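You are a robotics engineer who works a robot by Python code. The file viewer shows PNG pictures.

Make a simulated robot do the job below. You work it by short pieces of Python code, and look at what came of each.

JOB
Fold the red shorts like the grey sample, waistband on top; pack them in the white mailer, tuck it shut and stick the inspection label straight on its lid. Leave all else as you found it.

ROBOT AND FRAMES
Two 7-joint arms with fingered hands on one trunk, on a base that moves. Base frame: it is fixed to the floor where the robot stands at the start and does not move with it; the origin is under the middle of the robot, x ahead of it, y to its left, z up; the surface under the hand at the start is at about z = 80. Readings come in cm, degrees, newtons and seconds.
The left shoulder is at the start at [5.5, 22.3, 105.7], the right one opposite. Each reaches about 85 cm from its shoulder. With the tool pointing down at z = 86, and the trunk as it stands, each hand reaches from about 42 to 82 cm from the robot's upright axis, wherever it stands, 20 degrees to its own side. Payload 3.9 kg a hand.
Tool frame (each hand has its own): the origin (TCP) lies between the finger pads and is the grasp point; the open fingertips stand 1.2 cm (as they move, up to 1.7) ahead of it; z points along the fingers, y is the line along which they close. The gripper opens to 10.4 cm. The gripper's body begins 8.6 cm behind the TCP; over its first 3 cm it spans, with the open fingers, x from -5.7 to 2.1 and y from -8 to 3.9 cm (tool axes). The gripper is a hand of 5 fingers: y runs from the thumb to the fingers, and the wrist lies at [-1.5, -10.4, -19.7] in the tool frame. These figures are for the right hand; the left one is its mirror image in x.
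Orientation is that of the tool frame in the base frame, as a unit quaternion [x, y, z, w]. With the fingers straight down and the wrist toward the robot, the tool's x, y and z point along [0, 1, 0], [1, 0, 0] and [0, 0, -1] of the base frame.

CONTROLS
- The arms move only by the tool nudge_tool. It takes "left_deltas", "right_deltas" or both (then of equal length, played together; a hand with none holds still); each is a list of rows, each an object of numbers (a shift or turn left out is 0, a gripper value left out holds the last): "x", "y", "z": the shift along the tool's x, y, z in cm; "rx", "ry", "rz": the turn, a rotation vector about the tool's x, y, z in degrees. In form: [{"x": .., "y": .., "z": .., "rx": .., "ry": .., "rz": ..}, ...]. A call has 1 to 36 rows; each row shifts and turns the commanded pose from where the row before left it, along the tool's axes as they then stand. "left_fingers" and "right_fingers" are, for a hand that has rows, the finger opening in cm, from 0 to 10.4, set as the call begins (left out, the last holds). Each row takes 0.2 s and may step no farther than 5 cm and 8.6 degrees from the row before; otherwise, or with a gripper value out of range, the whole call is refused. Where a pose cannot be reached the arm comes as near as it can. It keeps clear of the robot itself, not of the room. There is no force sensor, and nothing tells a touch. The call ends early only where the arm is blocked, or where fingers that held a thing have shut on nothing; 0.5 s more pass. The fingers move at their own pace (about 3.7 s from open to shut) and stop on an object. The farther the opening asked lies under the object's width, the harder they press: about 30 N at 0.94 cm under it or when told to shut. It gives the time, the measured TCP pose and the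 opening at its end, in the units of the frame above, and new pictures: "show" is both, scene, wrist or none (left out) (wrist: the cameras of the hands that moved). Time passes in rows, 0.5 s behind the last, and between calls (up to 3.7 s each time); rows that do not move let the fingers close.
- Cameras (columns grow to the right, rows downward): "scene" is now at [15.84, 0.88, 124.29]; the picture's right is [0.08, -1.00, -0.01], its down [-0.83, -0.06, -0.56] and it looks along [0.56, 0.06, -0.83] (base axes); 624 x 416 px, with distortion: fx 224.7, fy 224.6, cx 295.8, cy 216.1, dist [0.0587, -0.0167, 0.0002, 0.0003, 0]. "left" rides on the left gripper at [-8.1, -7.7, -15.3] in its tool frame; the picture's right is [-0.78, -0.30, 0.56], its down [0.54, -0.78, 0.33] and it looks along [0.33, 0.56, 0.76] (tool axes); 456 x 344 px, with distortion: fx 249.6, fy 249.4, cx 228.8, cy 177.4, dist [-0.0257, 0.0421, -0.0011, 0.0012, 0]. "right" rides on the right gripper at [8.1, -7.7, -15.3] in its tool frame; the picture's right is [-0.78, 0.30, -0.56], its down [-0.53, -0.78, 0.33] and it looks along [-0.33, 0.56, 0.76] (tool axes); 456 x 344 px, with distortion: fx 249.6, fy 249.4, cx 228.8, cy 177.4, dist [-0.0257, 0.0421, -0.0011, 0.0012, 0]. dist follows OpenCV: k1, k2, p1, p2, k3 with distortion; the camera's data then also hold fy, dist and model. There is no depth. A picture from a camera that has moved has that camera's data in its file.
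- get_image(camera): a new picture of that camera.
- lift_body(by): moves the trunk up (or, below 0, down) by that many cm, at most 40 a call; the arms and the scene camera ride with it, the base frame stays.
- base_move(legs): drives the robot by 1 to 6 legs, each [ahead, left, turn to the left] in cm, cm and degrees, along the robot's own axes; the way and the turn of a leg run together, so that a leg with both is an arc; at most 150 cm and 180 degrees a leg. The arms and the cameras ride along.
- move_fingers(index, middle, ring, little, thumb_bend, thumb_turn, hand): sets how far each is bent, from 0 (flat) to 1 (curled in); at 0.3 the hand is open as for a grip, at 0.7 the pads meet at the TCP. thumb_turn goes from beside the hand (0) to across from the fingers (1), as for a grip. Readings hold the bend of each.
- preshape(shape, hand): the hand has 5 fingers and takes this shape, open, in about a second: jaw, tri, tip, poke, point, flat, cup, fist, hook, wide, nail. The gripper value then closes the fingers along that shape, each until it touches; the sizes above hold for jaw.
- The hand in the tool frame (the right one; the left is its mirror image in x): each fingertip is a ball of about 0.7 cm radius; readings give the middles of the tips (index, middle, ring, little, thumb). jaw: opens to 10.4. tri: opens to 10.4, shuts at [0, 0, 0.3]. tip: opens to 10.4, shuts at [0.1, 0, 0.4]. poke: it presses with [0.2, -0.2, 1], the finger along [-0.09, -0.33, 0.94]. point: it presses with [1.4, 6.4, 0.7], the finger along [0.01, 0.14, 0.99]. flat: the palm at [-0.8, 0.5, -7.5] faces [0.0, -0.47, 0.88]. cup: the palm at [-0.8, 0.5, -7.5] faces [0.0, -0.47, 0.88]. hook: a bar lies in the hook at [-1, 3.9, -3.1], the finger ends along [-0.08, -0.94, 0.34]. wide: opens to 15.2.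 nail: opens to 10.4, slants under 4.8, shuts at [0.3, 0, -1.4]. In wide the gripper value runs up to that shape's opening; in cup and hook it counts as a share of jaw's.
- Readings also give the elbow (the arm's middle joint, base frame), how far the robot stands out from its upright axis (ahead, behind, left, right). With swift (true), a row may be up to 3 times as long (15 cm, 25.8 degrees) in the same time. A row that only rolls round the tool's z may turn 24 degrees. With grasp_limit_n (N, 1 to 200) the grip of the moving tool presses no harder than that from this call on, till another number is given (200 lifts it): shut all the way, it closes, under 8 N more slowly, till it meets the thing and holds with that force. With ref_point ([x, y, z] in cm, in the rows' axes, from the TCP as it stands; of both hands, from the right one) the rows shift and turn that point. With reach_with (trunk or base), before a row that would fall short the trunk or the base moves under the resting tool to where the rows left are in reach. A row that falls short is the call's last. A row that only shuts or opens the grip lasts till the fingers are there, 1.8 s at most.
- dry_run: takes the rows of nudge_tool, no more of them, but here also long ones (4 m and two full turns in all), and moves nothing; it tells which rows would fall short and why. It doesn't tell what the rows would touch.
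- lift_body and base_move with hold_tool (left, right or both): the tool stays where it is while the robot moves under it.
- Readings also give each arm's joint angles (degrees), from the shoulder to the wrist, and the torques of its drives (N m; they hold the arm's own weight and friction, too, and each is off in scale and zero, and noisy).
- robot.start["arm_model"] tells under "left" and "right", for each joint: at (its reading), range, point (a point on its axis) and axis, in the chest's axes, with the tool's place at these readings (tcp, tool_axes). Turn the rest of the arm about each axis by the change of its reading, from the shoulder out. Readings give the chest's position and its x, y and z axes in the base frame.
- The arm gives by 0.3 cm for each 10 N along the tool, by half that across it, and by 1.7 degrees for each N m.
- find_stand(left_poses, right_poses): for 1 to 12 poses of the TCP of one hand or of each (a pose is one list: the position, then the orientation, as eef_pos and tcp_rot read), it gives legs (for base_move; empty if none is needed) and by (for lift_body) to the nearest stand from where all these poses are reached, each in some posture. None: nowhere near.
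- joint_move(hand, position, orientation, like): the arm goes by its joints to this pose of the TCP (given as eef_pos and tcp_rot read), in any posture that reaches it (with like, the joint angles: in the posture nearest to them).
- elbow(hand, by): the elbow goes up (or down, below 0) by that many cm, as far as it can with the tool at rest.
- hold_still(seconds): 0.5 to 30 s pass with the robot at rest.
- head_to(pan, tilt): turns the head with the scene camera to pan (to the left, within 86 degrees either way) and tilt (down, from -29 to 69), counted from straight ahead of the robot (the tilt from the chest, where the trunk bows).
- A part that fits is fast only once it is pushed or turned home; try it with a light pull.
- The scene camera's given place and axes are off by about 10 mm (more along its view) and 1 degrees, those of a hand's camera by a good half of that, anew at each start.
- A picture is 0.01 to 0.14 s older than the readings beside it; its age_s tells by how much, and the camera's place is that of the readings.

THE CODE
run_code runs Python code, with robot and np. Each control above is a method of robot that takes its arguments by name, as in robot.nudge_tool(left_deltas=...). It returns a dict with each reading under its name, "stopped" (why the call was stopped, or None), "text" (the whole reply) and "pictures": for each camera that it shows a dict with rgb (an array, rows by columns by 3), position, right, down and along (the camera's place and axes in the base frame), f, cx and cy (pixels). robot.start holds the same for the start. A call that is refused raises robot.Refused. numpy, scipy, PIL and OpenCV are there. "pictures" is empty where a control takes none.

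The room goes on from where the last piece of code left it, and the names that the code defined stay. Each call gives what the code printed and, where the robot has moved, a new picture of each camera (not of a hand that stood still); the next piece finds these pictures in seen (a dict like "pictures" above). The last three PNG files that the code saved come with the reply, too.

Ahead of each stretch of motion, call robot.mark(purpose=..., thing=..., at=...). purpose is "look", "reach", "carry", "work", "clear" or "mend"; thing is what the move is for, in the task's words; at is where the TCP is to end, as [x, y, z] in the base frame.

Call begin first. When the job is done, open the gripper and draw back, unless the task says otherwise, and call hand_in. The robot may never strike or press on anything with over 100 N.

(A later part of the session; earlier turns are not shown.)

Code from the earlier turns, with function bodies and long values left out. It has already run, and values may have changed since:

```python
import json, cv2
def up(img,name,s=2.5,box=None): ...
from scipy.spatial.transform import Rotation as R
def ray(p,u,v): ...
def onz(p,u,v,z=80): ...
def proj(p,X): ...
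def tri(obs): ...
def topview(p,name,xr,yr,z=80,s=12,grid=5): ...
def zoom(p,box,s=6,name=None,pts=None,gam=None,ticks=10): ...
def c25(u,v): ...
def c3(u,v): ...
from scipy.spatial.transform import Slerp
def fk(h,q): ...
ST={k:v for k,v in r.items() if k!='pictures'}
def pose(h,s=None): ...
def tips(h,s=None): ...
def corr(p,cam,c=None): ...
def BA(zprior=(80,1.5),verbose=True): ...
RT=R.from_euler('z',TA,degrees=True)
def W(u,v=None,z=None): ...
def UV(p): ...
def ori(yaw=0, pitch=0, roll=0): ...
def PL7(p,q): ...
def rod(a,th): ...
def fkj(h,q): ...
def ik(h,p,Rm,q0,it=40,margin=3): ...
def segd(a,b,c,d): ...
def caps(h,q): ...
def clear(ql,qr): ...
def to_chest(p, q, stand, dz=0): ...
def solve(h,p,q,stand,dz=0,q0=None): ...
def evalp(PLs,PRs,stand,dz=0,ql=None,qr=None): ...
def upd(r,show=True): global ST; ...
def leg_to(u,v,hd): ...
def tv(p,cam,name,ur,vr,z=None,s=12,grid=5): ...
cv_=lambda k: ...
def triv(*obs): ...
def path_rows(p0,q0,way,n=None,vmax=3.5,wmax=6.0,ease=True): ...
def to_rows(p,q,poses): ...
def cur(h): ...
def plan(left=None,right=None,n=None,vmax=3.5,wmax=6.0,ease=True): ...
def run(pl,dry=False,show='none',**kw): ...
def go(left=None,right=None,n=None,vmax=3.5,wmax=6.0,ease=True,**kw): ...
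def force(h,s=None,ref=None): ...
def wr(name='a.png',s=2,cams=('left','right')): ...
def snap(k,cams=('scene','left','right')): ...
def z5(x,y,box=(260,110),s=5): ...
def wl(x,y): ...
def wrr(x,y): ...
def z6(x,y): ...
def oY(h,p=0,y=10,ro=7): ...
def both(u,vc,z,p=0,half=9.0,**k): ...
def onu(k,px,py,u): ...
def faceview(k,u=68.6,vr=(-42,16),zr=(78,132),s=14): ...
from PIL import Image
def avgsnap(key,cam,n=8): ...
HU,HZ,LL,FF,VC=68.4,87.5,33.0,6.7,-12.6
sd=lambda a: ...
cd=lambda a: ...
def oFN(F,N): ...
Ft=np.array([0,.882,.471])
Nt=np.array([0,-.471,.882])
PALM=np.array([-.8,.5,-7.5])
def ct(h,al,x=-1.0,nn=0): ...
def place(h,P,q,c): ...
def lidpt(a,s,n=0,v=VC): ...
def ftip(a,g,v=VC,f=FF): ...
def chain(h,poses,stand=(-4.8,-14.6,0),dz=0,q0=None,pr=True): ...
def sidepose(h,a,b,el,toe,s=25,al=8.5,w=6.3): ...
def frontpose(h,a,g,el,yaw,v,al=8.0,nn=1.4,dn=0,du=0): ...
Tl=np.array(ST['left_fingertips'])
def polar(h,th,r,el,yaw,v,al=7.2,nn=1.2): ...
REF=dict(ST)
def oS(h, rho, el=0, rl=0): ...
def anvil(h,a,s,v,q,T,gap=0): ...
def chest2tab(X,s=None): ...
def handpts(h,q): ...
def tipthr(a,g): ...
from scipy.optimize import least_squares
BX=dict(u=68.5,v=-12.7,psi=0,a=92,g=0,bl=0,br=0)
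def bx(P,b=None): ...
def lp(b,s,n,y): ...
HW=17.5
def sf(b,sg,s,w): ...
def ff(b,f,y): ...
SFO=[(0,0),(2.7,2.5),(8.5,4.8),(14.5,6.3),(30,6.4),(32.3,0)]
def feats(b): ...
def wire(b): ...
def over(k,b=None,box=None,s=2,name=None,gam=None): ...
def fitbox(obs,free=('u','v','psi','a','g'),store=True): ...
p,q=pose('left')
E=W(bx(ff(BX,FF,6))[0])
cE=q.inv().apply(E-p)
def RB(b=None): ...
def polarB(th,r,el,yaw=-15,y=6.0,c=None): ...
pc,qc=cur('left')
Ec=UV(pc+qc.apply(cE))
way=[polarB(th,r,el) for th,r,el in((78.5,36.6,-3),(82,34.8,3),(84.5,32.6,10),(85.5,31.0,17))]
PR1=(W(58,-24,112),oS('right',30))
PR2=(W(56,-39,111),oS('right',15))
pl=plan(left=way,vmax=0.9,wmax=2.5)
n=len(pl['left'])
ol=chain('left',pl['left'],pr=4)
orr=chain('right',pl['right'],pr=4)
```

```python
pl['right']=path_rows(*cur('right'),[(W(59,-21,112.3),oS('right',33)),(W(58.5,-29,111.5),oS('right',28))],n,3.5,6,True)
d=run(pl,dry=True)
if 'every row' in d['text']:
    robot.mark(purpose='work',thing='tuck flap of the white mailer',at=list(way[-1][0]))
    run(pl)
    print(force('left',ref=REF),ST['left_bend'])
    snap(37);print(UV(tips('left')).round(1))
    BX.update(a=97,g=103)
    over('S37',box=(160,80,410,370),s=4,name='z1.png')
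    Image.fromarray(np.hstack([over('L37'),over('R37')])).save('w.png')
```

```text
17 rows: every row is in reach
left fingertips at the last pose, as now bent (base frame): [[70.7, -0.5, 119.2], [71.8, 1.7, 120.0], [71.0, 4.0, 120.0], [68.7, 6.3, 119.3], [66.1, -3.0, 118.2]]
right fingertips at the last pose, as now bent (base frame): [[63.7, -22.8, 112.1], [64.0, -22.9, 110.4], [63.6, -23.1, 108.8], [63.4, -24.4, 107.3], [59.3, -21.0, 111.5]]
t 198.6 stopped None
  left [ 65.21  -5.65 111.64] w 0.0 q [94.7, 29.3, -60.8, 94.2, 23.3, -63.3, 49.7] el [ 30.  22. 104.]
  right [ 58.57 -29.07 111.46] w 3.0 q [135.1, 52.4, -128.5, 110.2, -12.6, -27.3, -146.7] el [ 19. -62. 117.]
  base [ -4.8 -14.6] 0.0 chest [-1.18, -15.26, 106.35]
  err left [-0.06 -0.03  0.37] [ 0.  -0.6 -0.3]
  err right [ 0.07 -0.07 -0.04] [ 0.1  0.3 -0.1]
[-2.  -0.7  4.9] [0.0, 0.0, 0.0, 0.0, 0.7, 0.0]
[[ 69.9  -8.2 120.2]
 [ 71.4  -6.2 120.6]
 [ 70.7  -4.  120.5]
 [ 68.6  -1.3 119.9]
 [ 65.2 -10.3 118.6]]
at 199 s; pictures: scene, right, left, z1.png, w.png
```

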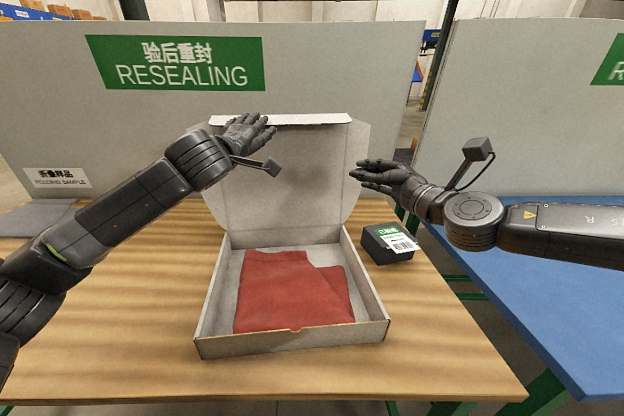

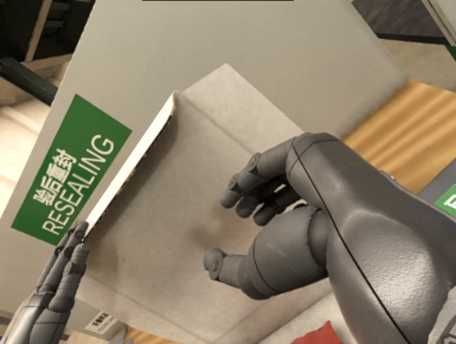

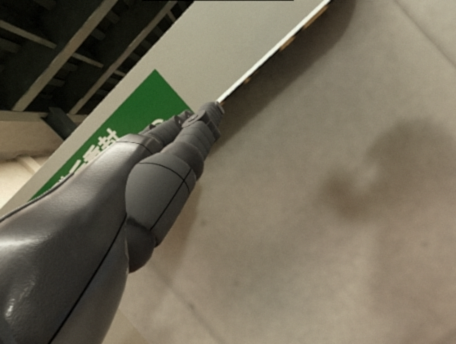

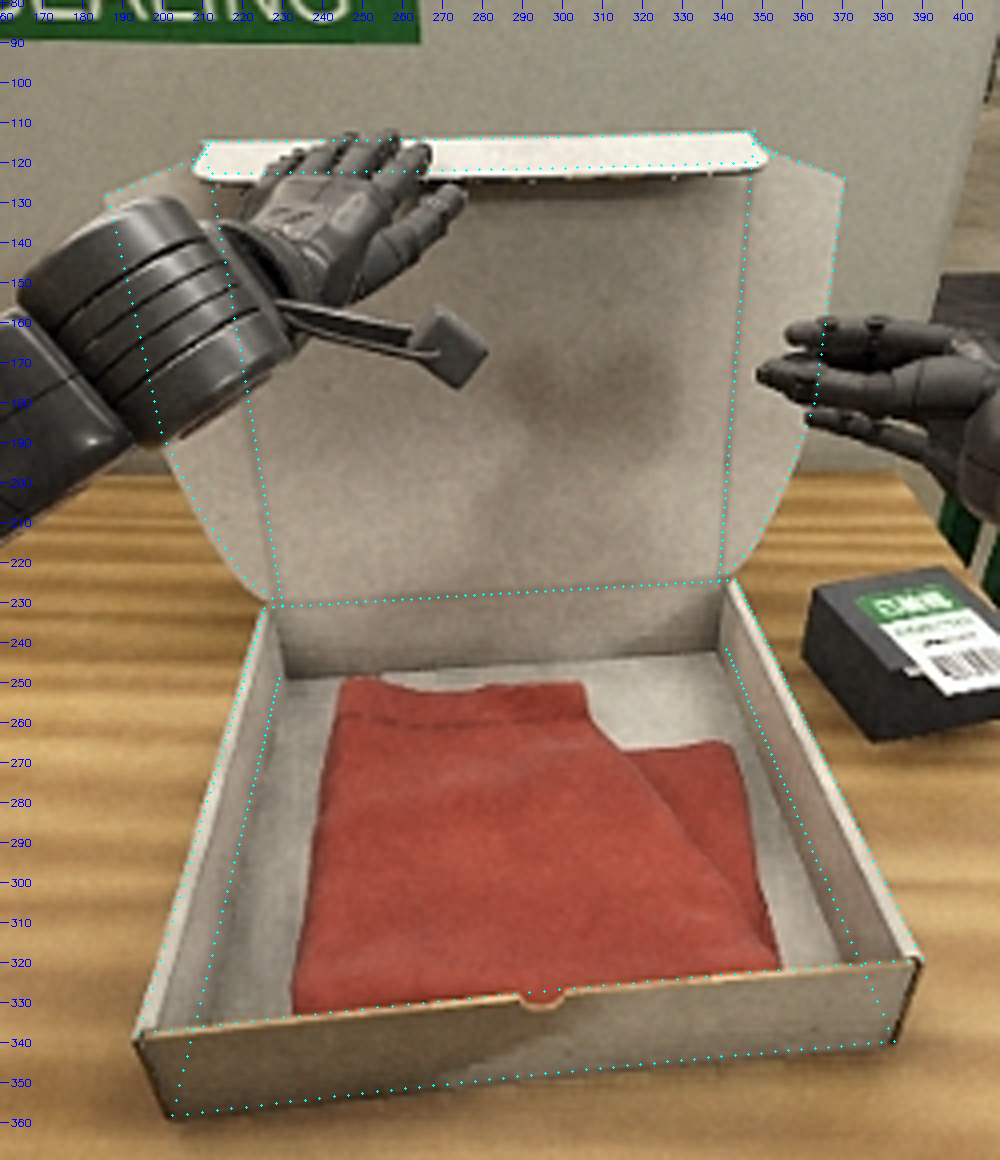

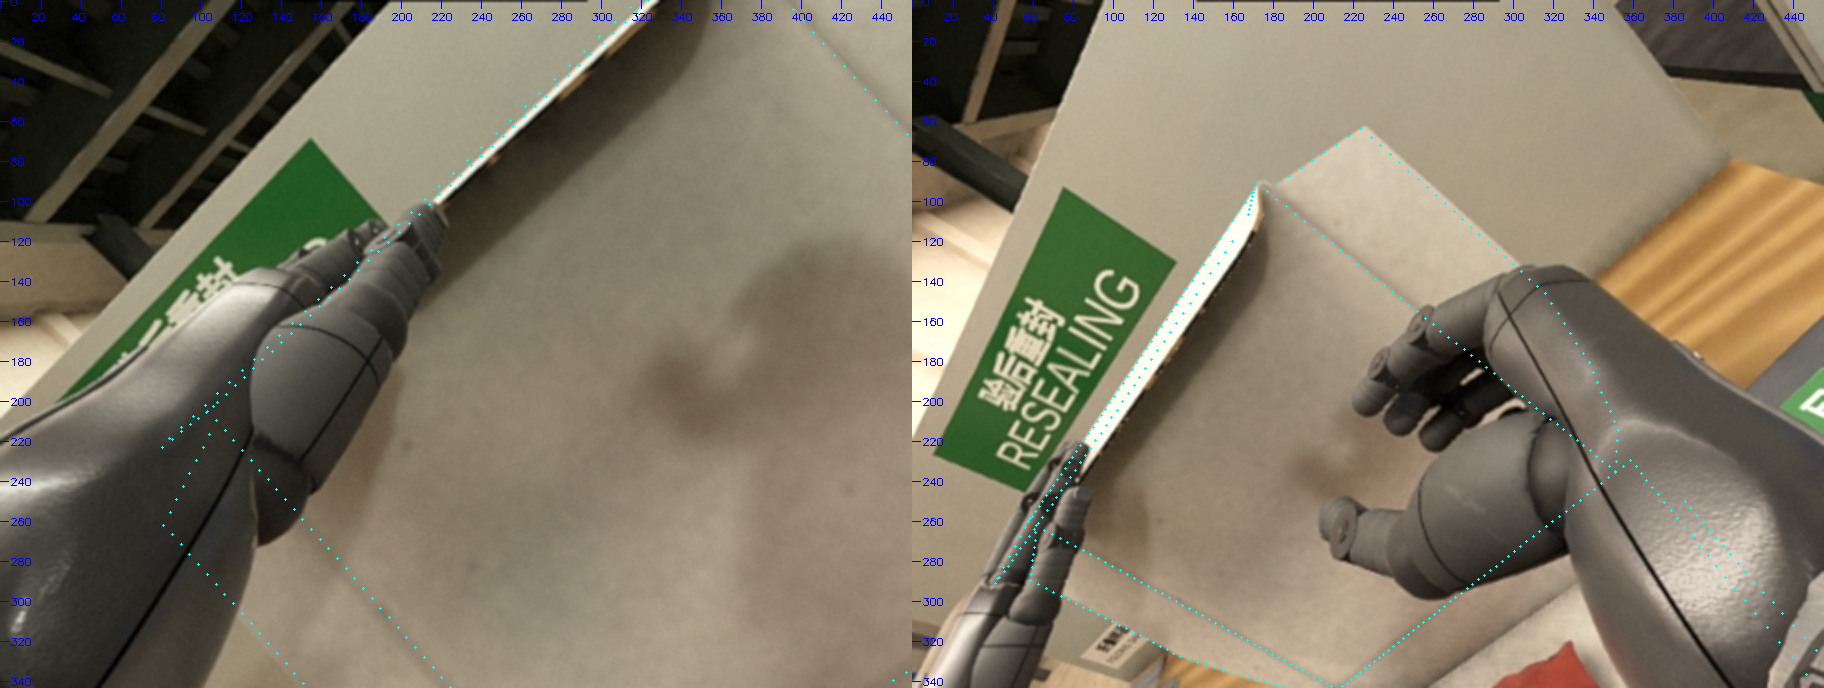

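```python
BX.update(a=97,g=109)
def oB(h,rho,el=0,rl=0,b=None): return RB(b)*oS(h,rho,el,rl)
def pinchpose(h,a,be,rho,s=21,w=3.0,el=None,off=(0,0,0.35),b=None):
    b=dict(b or BX,a=a,bl=be,br=be);sg=1 if h=='left' else -1
    return place(h,bx(sf(b,sg,s,w),b)[0],oB(h,rho,(90-a)*0.5 if el is None else el,0,b),np.array(off)*[-sg,1,1])
seq={}
for h in('left','right'):
    seq[h]=[pinchpose(h,92,0,18,w=13),pinchpose(h,92,0,18),pinchpose(h,88,10,42),pinchpose(h,82,35,65),pinchpose(h,78,70,65,off=(0,.7,.4)),pinchpose(h,76,112,60,off=(0,.7,.4))]
    print(h,[UV(p).round(1) for p,q in seq[h]])
ps={h:path_rows(*cur(h),seq[h],60,3.5,6,False) for h in seq}
ol=chain('left',ps['left'],pr=12);orr=chain('right',ps['right'],pr=12)
print([round(clear(a[0],b[0])[0]) for a,b in zip(ol,orr)])
d=run(seq,dry=True)
```

```text
left [array([ 68.3,  18.6, 108.5]), array([ 69.3,   8.7, 108.5]), array([ 67.2,   8.4, 108.5]), array([ 63.8,   7.4, 108. ]), array([ 61.2,   5.1, 107.4]), array([ 60.7,   3. , 107.1])]
right [array([ 74.1, -42.8, 108.5]), array([ 73.1, -32.8, 108.5]), array([ 71. , -32.9, 108.5]), array([ 67.5, -32.6, 108. ]), array([ 64.5, -30.8, 107.4]), array([ 63.6, -28.8, 107.1])]
    0 [ 66.  -4. 111.] [ 93.  32. -59.  94.  26. -61.  50.] 0.0 50
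    5 [ 66.   5. 110.] [ 89.  43. -53.  91.  41. -49.  48.] 0.0 53
    11 [ 67.  12. 110.] [ 85.  50. -48.  82.  63. -40.  41.] 0.0 62
    16 [ 68.  16. 109.] [ 82.  51. -44.  75.  80. -37.  35.] 0.03 69
    21 [ 68.  18. 109.] [ 79.  50. -39.  69.  93. -38.  32.] 0.01 67
    27 [ 68.  19. 109.] [ 76.  48. -34.  64. 103. -39.  34.] 0.01 61
    32 [ 68.  19. 108.] [ 73.  46. -31.  62. 109. -39.  39.] 0.01 55
    38 [ 69.   9. 108.] [ 75.  44. -42.  72.  96. -26.  60.] 0.0 67
    43 [ 68.   8. 108.] [ 69.  44. -40.  86.  42. -26. 111.] 0.0 58
    48 [ 67.   8. 108.] [ 60.  36. -28.  98.  10. -44. 127.] 0.0 45
    54 [ 64.   8. 108.] [ 55.  25. -27. 105. -18. -63. 136.] 0.0 36
    59 [ 61.   3. 107.] [ 51.  23. -30. 113. -26. -65. 138.] 0.0 31
    0 [ 60. -31. 111.] [ 132.   54. -126.  106.  -17.  -22. -145.] 0.0 21
    5 [ 66. -38. 110.] [ 104.   56.  -93.   83.  -38.    4. -139.] 0.01 33
    11 [ 71. -42. 109.] [  91.   45.  -68.   55.  -34.   29. -158.] 0.0 14
    16 [ 74. -43. 109.] [  94.   34.  -64.   31.  -31.   45. -167.] 0.0 5
    21 [ 74. -41. 108.] [  92.   31.  -56.   29.  -40.   47. -166.] 0.0 6
    27 [ 73. -33. 108.] [  89.   33.  -61.   48.  -44.   32. -155.] 0.02 17
    32 [ 72. -33. 108.] [  92.   40.  -74.   64.  -50.   13. -139.] 0.01 33
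    38 [ 71. -33. 108.] [ 117.   41. -119.   77.  -35.  -17. -127.] 0.0 28
    43 [ 71. -33. 108.] [ 126.   37. -131.   86.  -16.  -33. -135.] 0.0 16
    48 [ 69. -33. 108.] [ 128.   34. -135.   92.   -5.  -48. -141.] 0.0 12
    54 [ 67. -32. 108.] [ 129.   31. -135.   99.    3.  -66. -144.] 0.02 12
    59 [ 64. -29. 107.] [ 128.   31. -135.  105.   -3.  -70. -141.] 0.02 12
[21, 25, 29, 32, 33, 33, 33, 33, 33, 33, 33, 33, 33, 33, 33, 33, 33, 33, 33, 33, 33, 33, 33, 33, 33, 33, 33, 33, 33, 33, 33, 33, 33, 33, 33, 33, 33, 33, 33, 33, 33, 33, 33, 33, 33, 33, 33, 33, 33, 33, 33, 33, 32, 30, 28, 26, 25, 23, 23, 23]
6 rows: every row is in reach
left fingertips at the last pose, as now bent (base frame): [[60.6, 19.5, 108.5], [61.7, 20.3, 106.4], [61.2, 19.8, 104.2], [59.6, 18.0, 101.7], [56.9, 16.4, 110.9]]
right fingertips at the last pose, as now bent (base frame): [[68.3, -23.0, 107.9], [68.5, -22.9, 106.2], [68.3, -23.1, 104.5], [67.8, -24.1, 102.9], [65.1, -19.4, 107.0]]
at 199 s; pictures: scene
```

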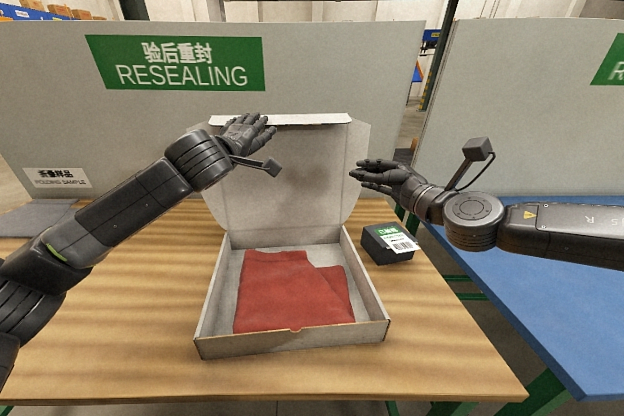

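```python
pc,qc=cur('left')
L1=(pc+W(-1.2,0,2.2),qc);L2=(pc+W(-5,0.5,4.6),qc);qL=oB('left',22)
L3=(W(55.5,4,114),Slerp([0,1],R.concatenate([qc,qL]))(0.35));L4=(W(58,16.5,109.5),qL)
R4=(W(64,-39.5,109),oB('right',25))
pl=plan(left=[L1,L2,L3,L4],vmax=2.2,wmax=6.5)
n=len(pl['left']);pl['right']=path_rows(*cur('right'),[R4],n,3.5,6,True)
for p,q in pl['left'][::2]: print(UV(p).round(1),UV(p+q.apply(Tl[1])).round(1))
d=run(pl,dry=True)
if 'every row' in d['text']:
    robot.mark(purpose='reach',thing='side flaps of the white mailer',at=list(L4[0]))
    run(pl,right_fingers=6.0)
    upd(robot.preshape(shape='jaw',hand='left'))
    snap(38)
    BX.update(a=92,g=88)
    over('S38',box=(160,80,410,370),s=4,name='z1.png')
    Image.fromarray(np.hstack([over('L38'),over('R38')])).save('w.png')
```

```text
[ 65.2  -5.6 111.5] [ 71.5  -6.1 119.9]
[ 64.5  -5.7 112.9] [ 70.8  -6.1 121.4]
[ 62.   -5.4 115.2] [ 68.4  -5.9 123.6]
[ 58.9  -4.4 115.8] [ 65.4  -4.  124. ]
[ 56.6  -0.7 115.1] [ 63.5   1.2 122.8]
[ 55.5   3.4 114.2] [ 62.8   6.7 121. ]
[ 55.8   6.3 113.4] [ 63.4  10.8 119. ]
[ 56.1   9.  112.5] [ 64.1  14.4 116.7]
[ 56.5  11.5 111.6] [ 64.8  17.6 114.2]
[ 57.1  13.9 110.7] [ 65.5  20.2 111.6]
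[ 57.6  15.6 109.9] [ 66.1  21.9 109.5]
[ 58.   16.4 109.5] [ 66.5  22.5 108.5]
24 rows: every row is in reach
left fingertips at the last pose, as now bent (base frame): [[62.5, 30.1, 110.5], [63.6, 30.2, 108.3], [62.7, 30.2, 106.2], [60.1, 29.9, 103.9], [58.0, 29.8, 113.4]]
right fingertips at the last pose, as now bent (base frame): [[70.4, -32.2, 109.6], [70.4, -32.2, 107.9], [70.3, -32.6, 106.3], [70.4, -33.8, 104.8], [65.8, -31.1, 109.0]]
t 204.7 stopped None
  left [ 58.07  16.36 109.42] w 9.6 q [53.1, 63.6, -23.6, 98.1, 87.9, -25.5, 76.2] el [13. 36. 96.]
  right [ 64.15 -39.43 108.98] w 6.14 q [94.0, 60.1, -78.7, 83.6, -36.2, 12.2, -146.5] el [ 19. -65. 104.]
  base [ -4.8 -14.6] 0.0 chest [-1.09, -15.16, 106.24]
  err left [ 0.07 -0.14 -0.08] [ 0.3 -0.1  0.1]
  err right [ 0.15  0.07 -0.02] [-0.   0.3  0.3]
t 205.6 stopped None
  left [ 58.06  16.35 109.45] w 9.87 q [53.1, 63.6, -23.6, 98.1, 87.9, -25.5, 76.2] el [13. 36. 96.]
  right [ 64.15 -39.44 108.97] w 6.14 q [94.0, 60.1, -78.7, 83.7, -36.2, 12.2, -146.5] el [ 19. -65. 104.]
  base [ -4.8 -14.6] 0.0 chest [-1.09, -15.16, 106.24]
at 206 s; pictures: scene, right, left, z1.png, w.png
```

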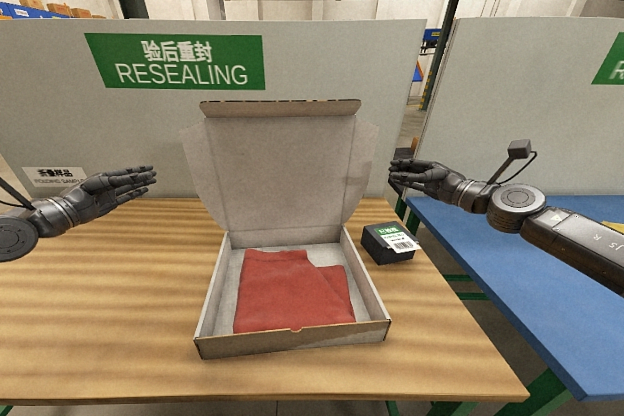

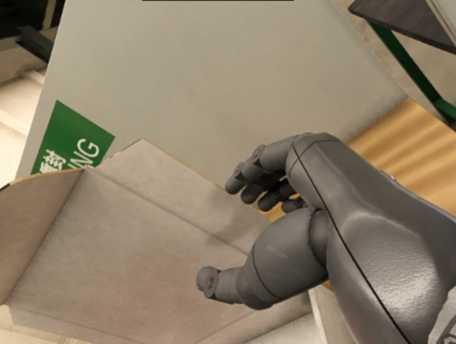

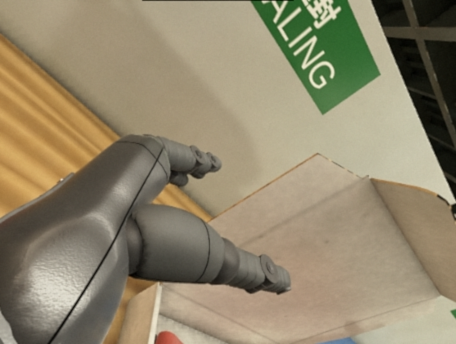

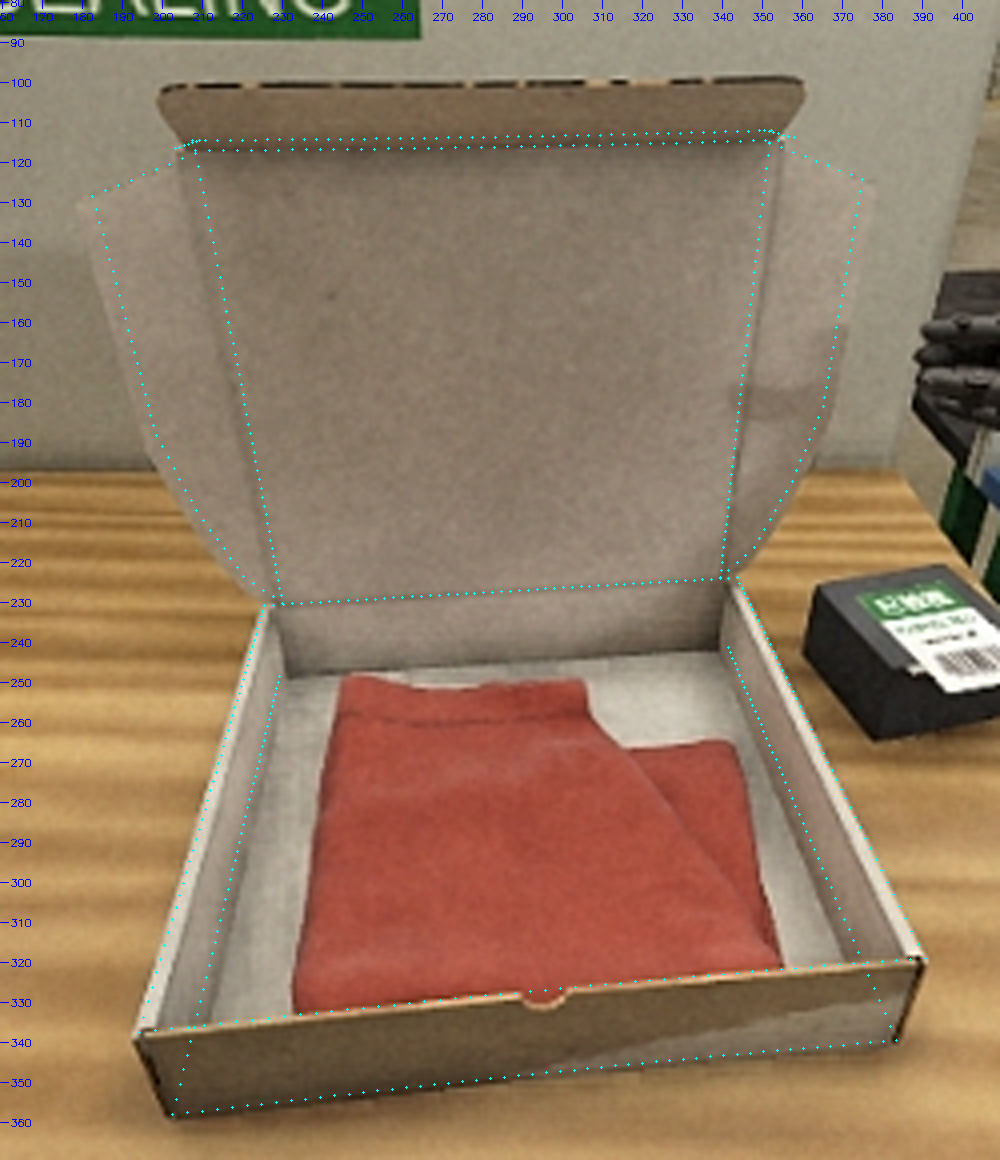

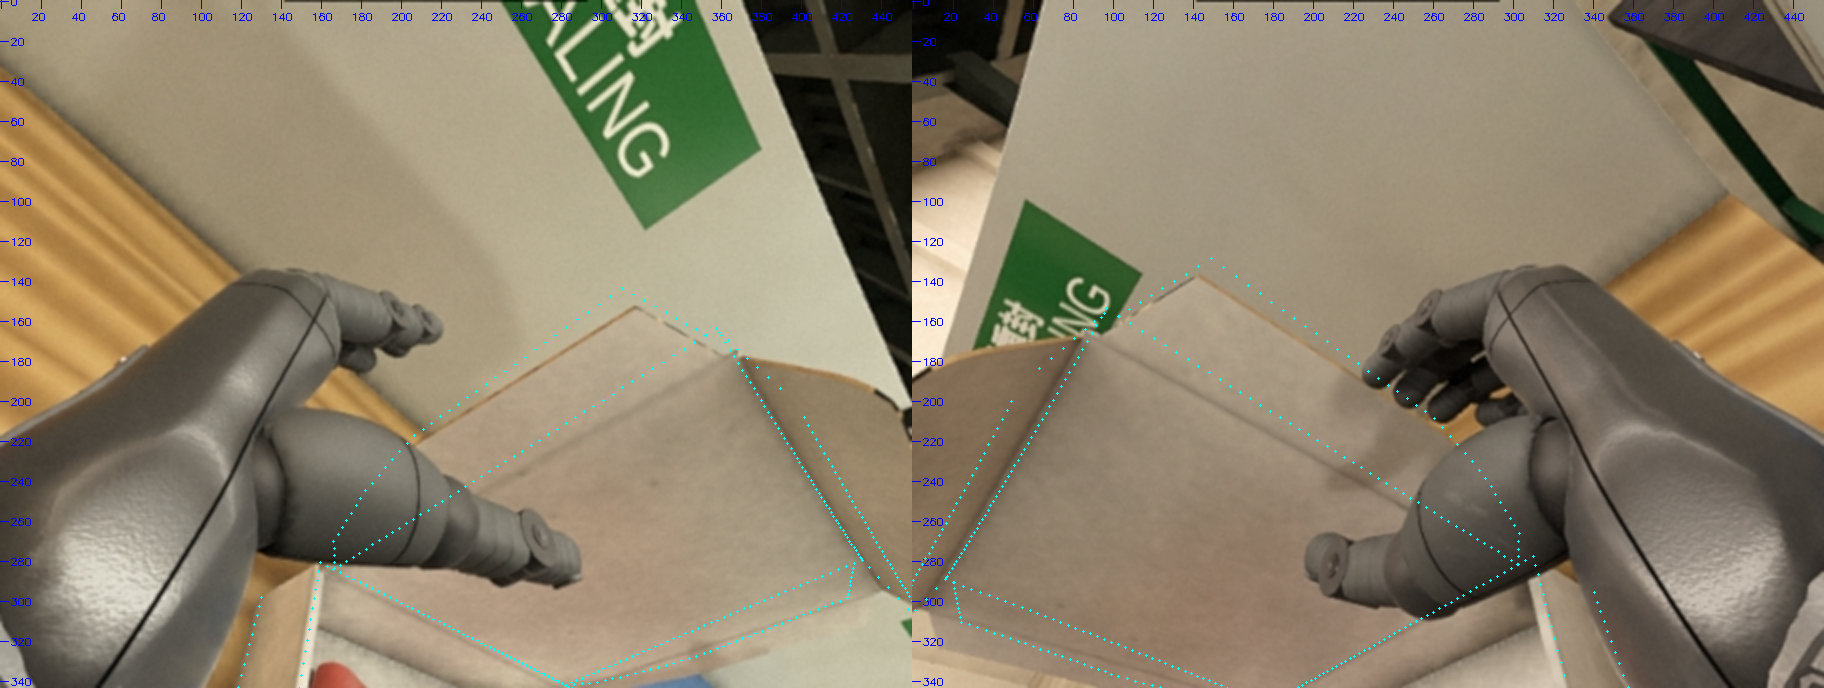

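```python
_f0=feats
def feats(b):
    f=_f0(b);f['tl']=bx(ff(b,FF,15.6),b)[0];f['tr']=bx(ff(b,FF,-15.6),b)[0];return f
BX.update(a=88,g=56)
fitbox([('S38','ftl',(193.5,337.5)),('S38','ftr',(390,319)),('S38','fbl',(201.8,358.5)),('S38','fbr',(383.5,339.5)),('S38','cl',(203.7,116.5)),('S38','cr',(355,113.5)),('S38','fl',(178.3,130)),('S38','fr',(379,125.5)),
 ('S38','tl',(205,101.3)),('S38','tr',(354.5,98.8)),('L38','fl',(317.5,153)),('L38','cl',(368,177)),('L38','hl',(159.5,282)),('R38','fr',(142.5,137.5)),('R38','cr',(88,168)),('L38','lspot',(327,241)),('R38','lspot',(74.5,302))],free=('u','v','psi','a','g','bl','br'))
over('S38',box=(160,80,410,370),s=4,name='z1.png')
Image.fromarray(np.hstack([over('L38'),over('R38')])).save('w.png')
print(triv(('S38',(178.3,130)),('L38',(317.5,153))),feats(BX)['fl'],triv(('S38',(379,125.5)),('R38',(142.5,137.5))),feats(BX)['fr'])
```

```text
{'u': 70.56, 'v': -11.99, 'psi': 5.52, 'a': 87.78, 'g': 55.33, 'bl': -0.63, 'br': -2.35} res [ 0.5  0.6  0.6 -0.3  0.7  0.1 -0.  -0.1  1.3 -0.1 -0.7  0.1  0.7  0.5
 -1.5  0.2 -1.6 -0.2  2.3  0.3 -0.2  0.2  0.8 -1.1  2.2  0.4  0.   0.5
 -2.8 -1.1 -1.3 -2.1 -0.2  0.6]
(array([ 67.1,  11.8, 117.6]), [0.05, 0.05]) [ 67.17430152  11.69376108 117.48020958] (array([ 71.7, -36.1, 117.5]), [0.04, 0.04]) [ 71.96280136 -35.86037212 117.48764908]
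at 206 s; pictures: z1.png, w.png
```

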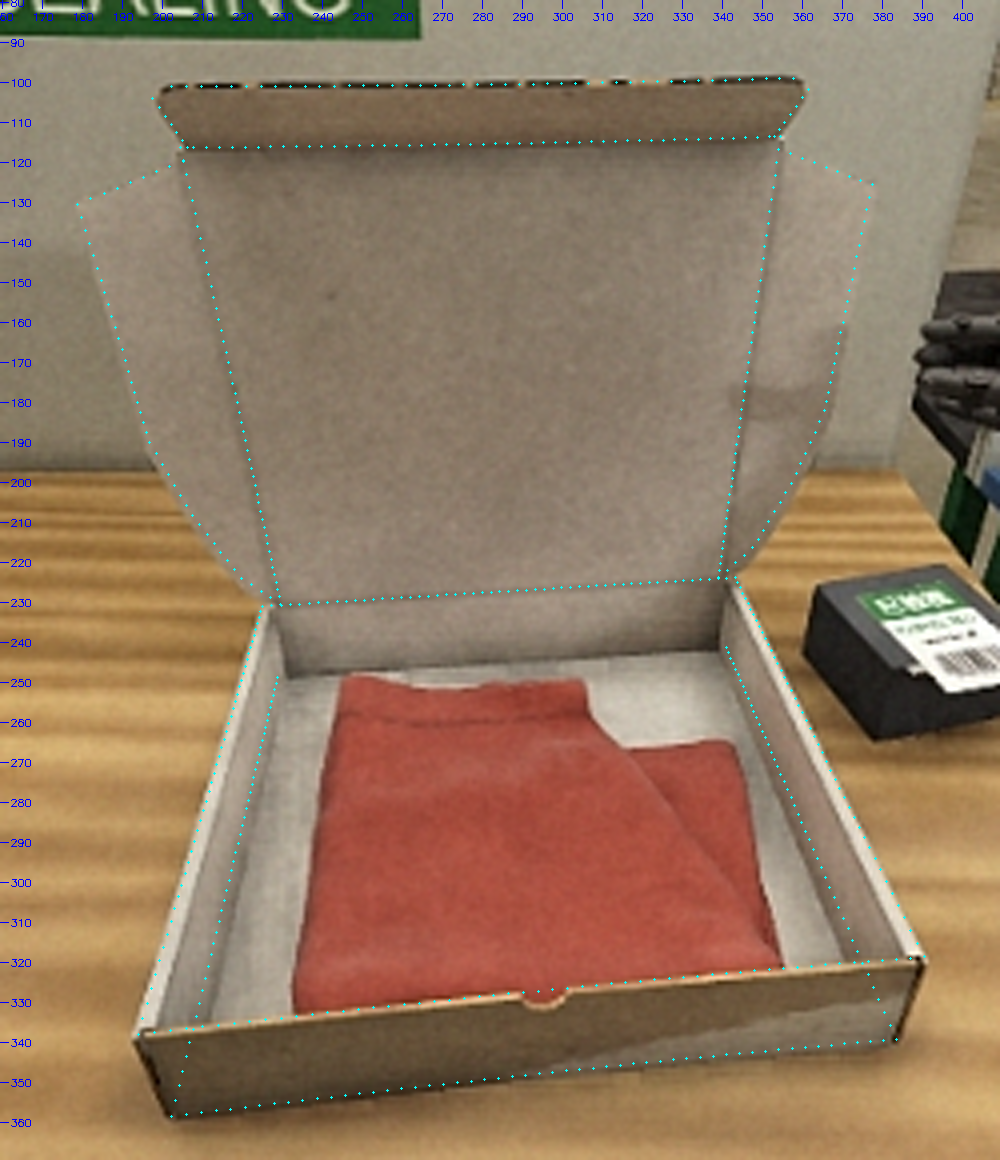

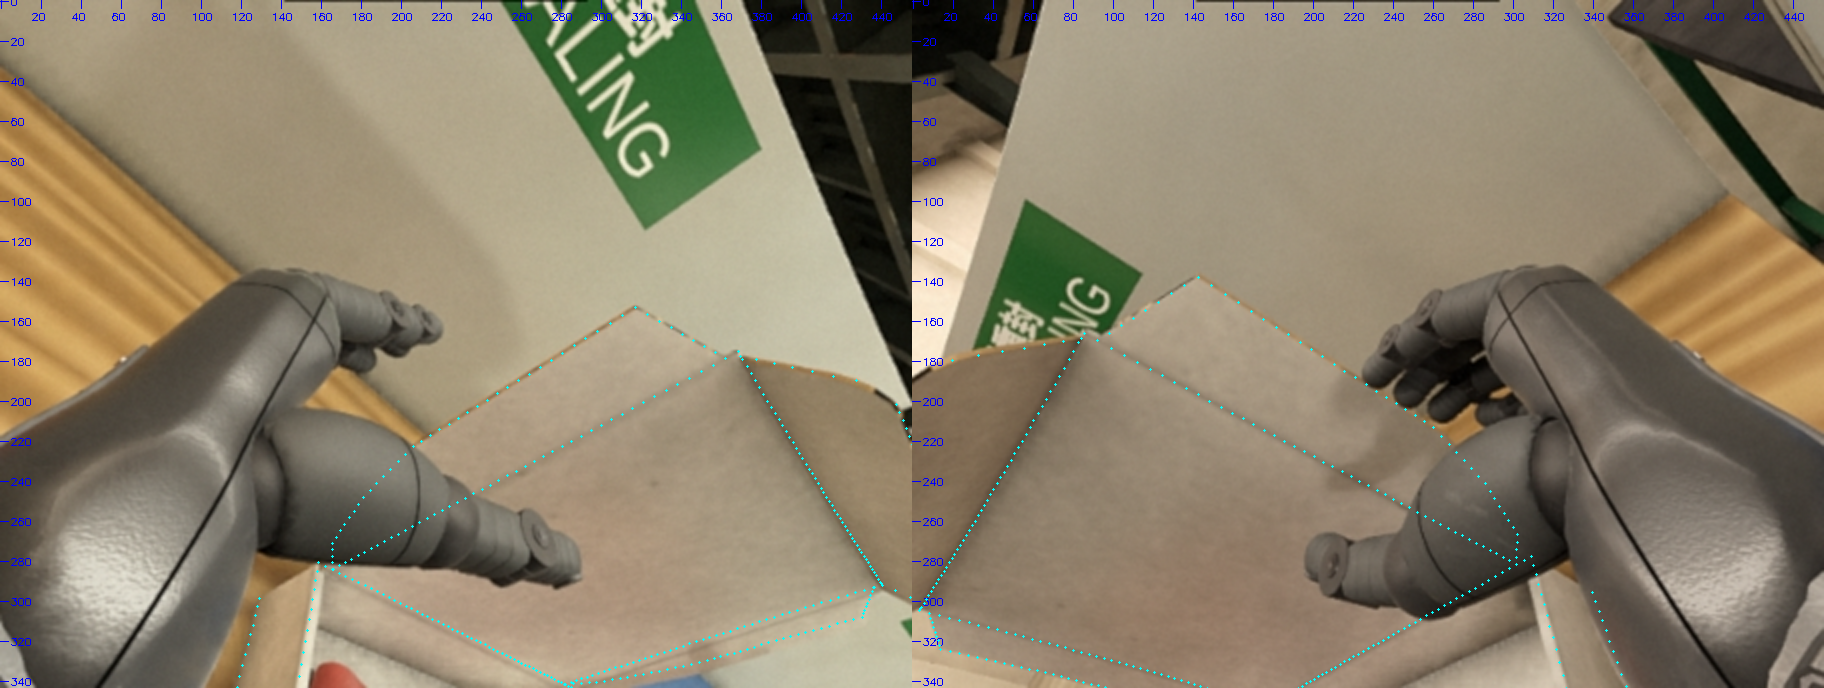

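```python
BX.update(bl=0,br=0)
B0=dict(BX);B1=dict(BX,u=70.6,v=-13.2,psi=0.5)
def bmix(t): return {k:B0[k]+(B1[k]-B0[k])*t for k in B0}
S_=24.0
def fingerpose(h,a,be,rho,el,b,s=S_,w=3.8,press=0.0):
    # mid of index/middle tip centres on the outer face of the flap
    b=dict(b,a=a,bl=be,br=be);sg=1 if h=='left' else -1
    o=0.85-press
    P=lp(b,s,w*sd(be)-o*cd(be),sg*(HW+w*cd(be)+o*sd(be)))
    return place(h,bx(P,b)[0],oB(h,rho,el,0,b),np.array([-0.25*-sg,0.75,0.4]))
seq={};seq2={};seq3={}
for h in('left','right'):
    g0=pinchpose(h,87.8,0,25,s=S_,w=4.5,el=0,b=B0)
    sg=1 if h=='left' else -1
    w1=(g0[0]+W(RB(B0).apply([-1.7,sg*3.6,-0.3])),g0[1])
    seq[h]=[w1,g0]
    seq2[h]=[pinchpose(h,a,be,rho,s=S_,w=w,el=el,b=bmix(t)) for a,be,rho,w,el,t in((87,12,36,4.5,0,0.05),(85,30,45,4.5,1,.3),(82,60,52,4.35,3,.7),(78,92,56,4.1,5,1))]
    seq3[h]=[fingerpose(h,a,95,rho,el,B1) for a,rho,el in((70,48,6),(58,36,6),(45,27,5),(33,22,3),(22,20,0))]
    print(h,[UV(p).round(1) for p,q in seq[h]+seq2[h]+seq3[h]])
al={h:seq[h]+seq2[h]+seq3[h] for h in seq}
ps={h:path_rows(*cur(h),al[h],60,3.5,6,False) for h in seq}
ol=chain('left',ps['left'],pr=12);orr=chain('right',ps['right'],pr=12)
print([tuple(np.round(clear(a[0],b[0])).astype(int).tolist()) for a,b in zip(ol,orr)][::5])
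print(handpts('left',ol[-1][0]).round(),handpts('right',orr[-1][0]).round())
d=run(al,dry=True)
```

```text
left [array([ 65.3,  13.5, 111.2]), array([ 67.3,  10.1, 111.5]), array([ 66.1,   9.8, 111.4]), array([ 64.5,   8.9, 111.2]), array([ 62.6,   6.8, 110.7]), array([ 61.2,   4.3, 110.1]), array([ 57.8,   4.4, 108.9]), array([ 53.6,   4.6, 106. ]), array([ 49.9,   4.7, 101.9]), array([47.4,  4.7, 97.5]), array([45.9,  4.7, 93.2])]
right [array([ 70.3, -38.1, 111.2]), array([ 71.6, -34.3, 111.5]), array([ 70.2, -34.4, 111.4]), array([ 67.5, -34.3, 111.2]), array([ 63.9, -33. , 110.7]), array([ 61.5, -30.8, 110.1]), array([ 58.1, -31. , 108.9]), array([ 53.9, -31.2, 106. ]), array([ 50.2, -31.4, 101.9]), array([ 47.7, -31.5,  97.5]), array([ 46.2, -31.5,  93.2])]
    0 [ 59.  16. 110.] [ 55.  62. -24.  95.  88. -27.  75.] 0.0 49
    5 [ 63.  15. 111.] [ 64.  54. -29.  88.  79. -29.  79.] 0.03 56
    11 [ 67.  11. 111.] [ 70.  45. -33.  83.  67. -30.  86.] 0.02 61
    16 [ 67.  10. 111.] [ 66.  43. -29.  90.  45. -35. 103.] 0.0 54
    21 [ 65.  10. 111.] [ 62.  39. -24.  98.  26. -44. 116.] 0.0 46
    27 [ 63.   7. 111.] [ 56.  31. -22. 109.   3. -56. 126.] 0.0 35
    32 [ 60.   4. 110.] [ 51.  29. -23. 115.  -3. -57. 128.] 0.03 29
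    38 [ 56.   4. 108.] [ 44.  39. -20. 121.   8. -47. 128.] 0.02 23
    43 [ 53.   5. 106.] [ 38.  47. -18. 123.  17. -36. 127.] 0.02 21
    48 [ 50.   5. 102.] [ 29.  56. -17. 124.  23. -23. 127.] 0.03 20
    54 [47.  5. 98.] [ 19.  61. -16. 124.  24. -11. 127.] 0.01 20
    59 [46.  5. 93.] [ 12.  62. -17. 122.  24.  -6. 126.] 0.01 22
    0 [ 65. -40. 109.] [  94.   57.  -78.   80.  -36.   13. -147.] 0.0 25
    5 [ 70. -38. 111.] [  96.   48.  -76.   66.  -36.   19. -149.] 0.02 23
    11 [ 72. -34. 111.] [ 100.   43.  -83.   65.  -38.   12. -144.] 0.0 28
    16 [ 70. -34. 111.] [ 118.   45. -113.   78.  -33.   -9. -132.] 0.0 34
    21 [ 68. -34. 111.] [ 130.   43. -131.   89.  -16.  -26. -137.] 0.0 16
    27 [ 65. -33. 111.] [ 136.   40. -137.  103.   -4.  -48. -143.] 0.0 10
    32 [ 61. -31. 110.] [ 136.   36. -136.  112.    2.  -68. -145.] 0.02 11
    38 [ 57. -31. 108.] [ 137.   45. -140.  120.  -12.  -61. -142.] 0.02 7
    43 [ 54. -31. 106.] [ 136.   52. -142.  123.  -25.  -53. -139.] 0.02 5
    48 [ 51. -31. 103.] [ 133.   59. -144.  125.  -41.  -46. -133.] 0.0 3
    54 [ 48. -32.  98.] [ 126.   65. -144.  125.  -57.  -41. -126.] 0.02 3
    59 [ 46. -32.  93.] [ 119.   66. -144.  124.  -64.  -41. -122.] 0.02 3
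[(33, 32), (33, 32), (33, 31), (33, 30), (33, 29), (33, 27), (30, 25), (30, 24), (31, 24), (31, 25), (32, 26), (32, 26)]
[[ 46.   5.  93.]
 [ 49.   5.  94.]
 [ 48.   7.  89.]
 [ 43.   3.  93.]
 [ 33.  17. 101.]
 [ 29.  20.  92.]
 [  4.  36.  90.]] [[ 46. -31.  93.]
 [ 49. -31.  94.]
 [ 49. -33.  89.]
 [ 44. -29.  93.]
 [ 34. -43. 101.]
 [ 30. -46.  92.]
 [ 15. -67. 109.]]
11 rows: every row is in reach
left fingertips at the last pose, as now bent (base frame): [[50.4, 12.1, 93.7], [50.8, 12.3, 92.0], [50.8, 12.7, 90.3], [49.6, 14.5, 88.6], [40.4, 7.0, 93.8]]
right fingertips at the last pose, as now bent (base frame): [[53.1, -26.6, 93.8], [53.2, -26.6, 92.1], [53.1, -27.0, 90.5], [53.1, -28.3, 88.9], [45.9, -25.0, 93.2]]
at 206 s; pictures: scene
```

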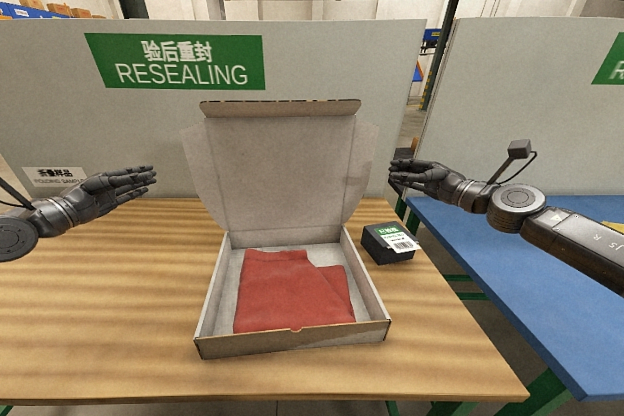

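```python
pl=plan(left=seq['left'],right=seq['right'],n=13)
d=run(pl,dry=True)
if 'every row' in d['text']:
    robot.mark(purpose='reach',thing='side flaps of the white mailer',at=list(seq['right'][-1][0]))
    run(pl,left_fingers=4.2,right_fingers=4.2)
    snap(39);print(UV(tips('left')).round(1),UV(tips('right')).round(1))
    over('S39',box=(130,80,440,370),s=3,name='z1.png')
    Image.fromarray(np.hstack([over('L39'),over('R39')])).save('w.png')
```

```text
13 rows: every row is in reach
left fingertips at the last pose, as now bent (base frame): [[70.7, 20.7, 112.0], [71.0, 20.9, 110.3], [70.9, 21.4, 108.6], [69.4, 22.9, 106.9], [61.7, 14.0, 112.1]]
right fingertips at the last pose, as now bent (base frame): [[78.7, -26.4, 112.1], [78.8, -26.4, 110.4], [78.7, -26.8, 108.8], [78.7, -28.1, 107.2], [71.5, -24.8, 111.5]]
t 208.7 stopped None
  left [ 67.42  10.01 111.36] w 4.22 q [70.4, 44.6, -33.1, 84.0, 65.1, -30.8, 87.5] el [23. 30. 96.]
  right [ 71.75 -34.28 111.47] w 4.16 q [98.7, 43.2, -79.7, 64.3, -39.6, 15.5, -144.0] el [ 26. -58. 106.]
  base [ -4.8 -14.6] 0.0 chest [-0.98, -15.15, 106.19]
  err left [ 0.07 -0.11 -0.12] [ 0.1  0.1 -0.1]
  err right [ 0.1   0.03 -0.01] [-0.   0.3  0. ]
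[[ 70.   11.1 111.9]
 [ 70.   11.  110.3]
 [ 70.   11.4 108.6]
 [ 69.4  12.6 107.1]
 [ 65.1   8.3 111.4]] [[ 74.4 -34.8 112.1]
 [ 74.5 -34.8 110.3]
 [ 74.5 -35.3 108.8]
 [ 74.2 -36.5 107.2]
 [ 69.2 -33.  111.5]]
at 209 s; pictures: scene, right, left, z1.png, w.png
```

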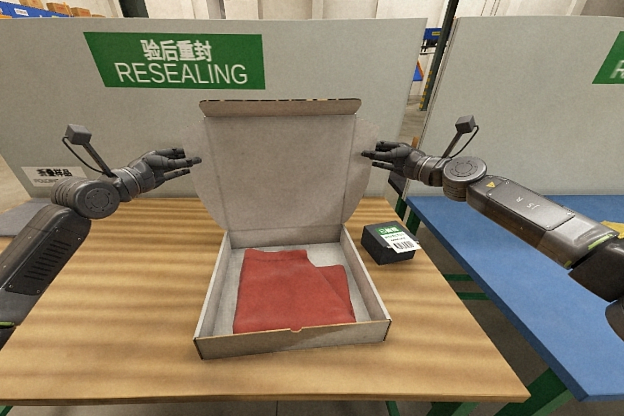

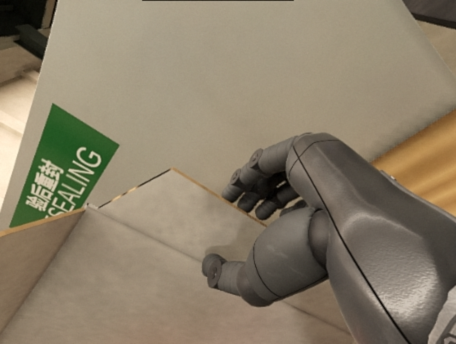

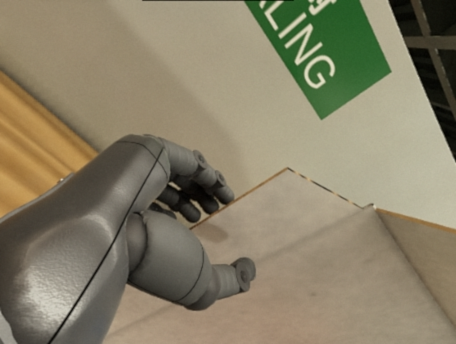

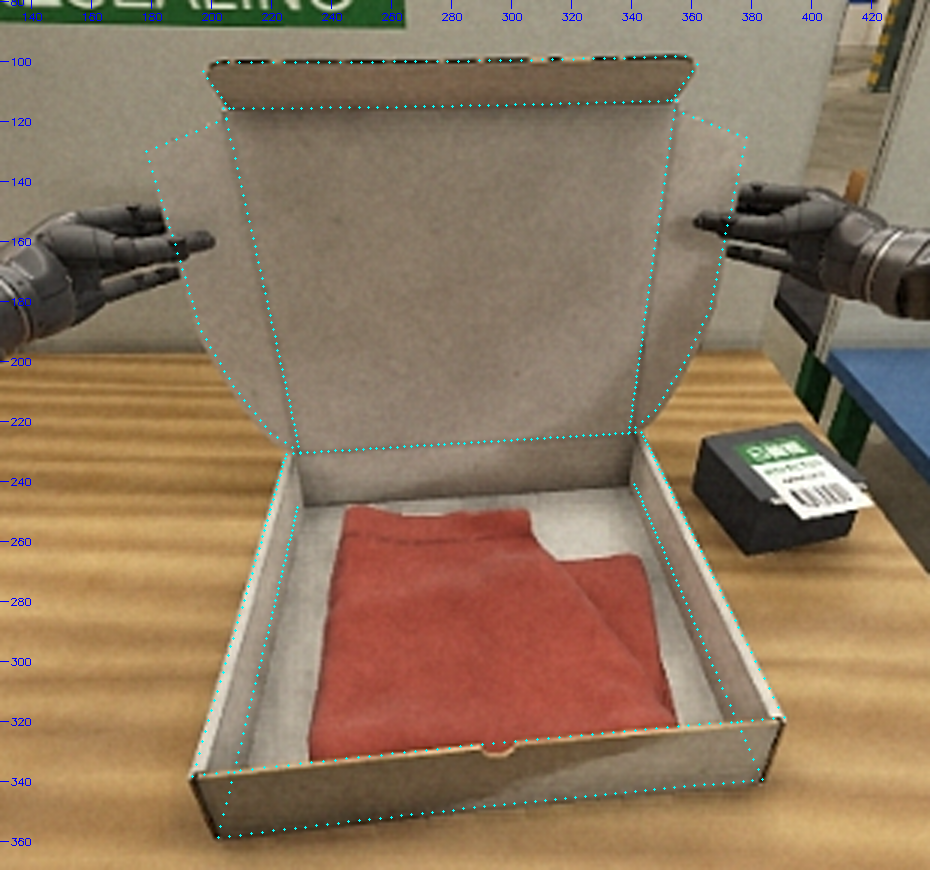

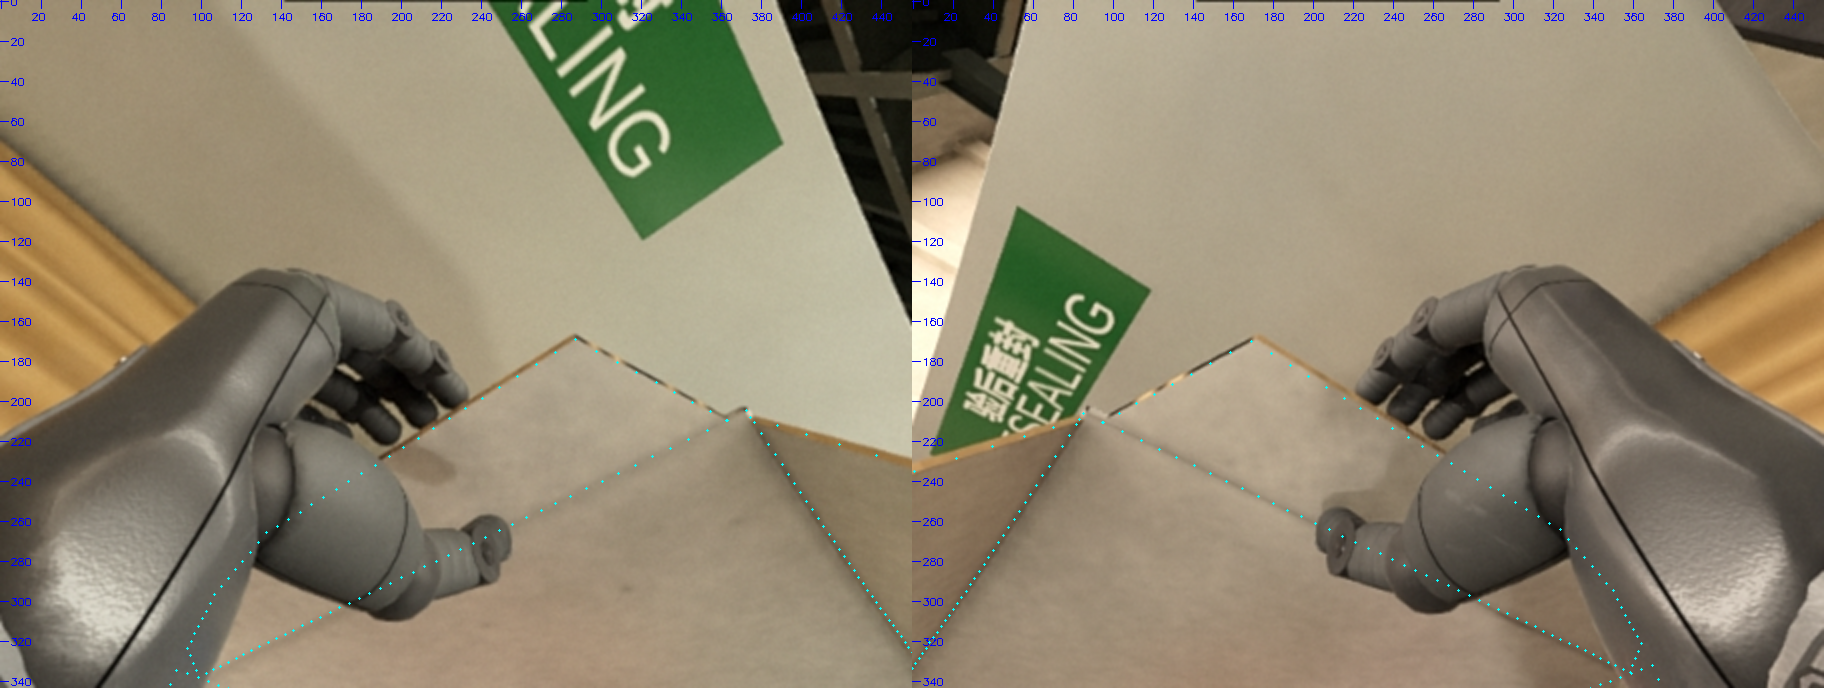

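```python
robot.mark(purpose='work',thing='side flaps of the white mailer',at=list(seq2['right'][2][0]))
r=upd(robot.nudge_tool(left_deltas=[{}],right_deltas=[{}],left_fingers=0,right_fingers=0,grasp_limit_n=20))
REF2=dict(ST)
print(ST['left_bend'],ST['right_bend'],ST['left_fingertips'],ST['right_fingertips'])
if not r['stopped'] and min(ST['left_gripper_width'],ST['right_gripper_width'])>0.05:
    pl=plan(left=seq2['left'][:3],right=seq2['right'][:3],vmax=1.0,wmax=3.0)
    d=run(pl,dry=True)
    if 'every row' in d['text']: run(pl)
snap(40);print(UV(tips('left')).round(1),UV(tips('right')).round(1))
BX.update(bmix(.7));BX.update(a=82,bl=60,br=60)
over('S40',box=(130,80,440,370),s=4,name='z1.png')
Image.fromarray(np.hstack([over('L40'),over('R40')])).save('w.png')
```

```text
t 211.2 stopped None
  left [ 67.45   9.89 111.34] w 0.0 q [70.4, 44.5, -33.2, 83.9, 65.4, -30.5, 86.9] el [23. 30. 96.]
  right [ 71.8  -34.19 111.36] w 0.17 q [98.1, 43.0, -78.7, 64.0, -39.5, 16.0, -145.0] el [ 26. -58. 106.]
  base [ -4.8 -14.6] 0.0 chest [-0.94, -15.15, 106.19]
[0.71, 0.7, 0.7, 0.68, 0.69, 1.0] [0.71, 0.71, 0.71, 0.7, 0.66, 1.0] [[-0.49, 0.53, 0.32], [1.14, 0.49, 0.4], [2.75, 0.72, -0.02], [4.27, 1.2, -1.28], [0.07, -0.77, 0.29]] [[0.85, 0.2, 0.29], [-1.08, 0.28, 0.22], [-2.69, 0.39, -0.02], [-4.26, 0.85, -1.14], [0.1, -1.05, 0.15]]
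[[ 68.1   9.9 111.8]
 [ 68.1   9.8 110.2]
 [ 68.1  10.3 108.6]
 [ 67.9  11.6 107.1]
 [ 66.9   9.3 111.3]] [[ 72.1 -34.  112.2]
 [ 72.1 -34.1 110.3]
 [ 72.2 -34.3 108.7]
 [ 72.2 -35.6 107.1]
 [ 70.9 -33.7 111.5]]
at 211 s; pictures: scene, right, left, z1.png, w.png
```

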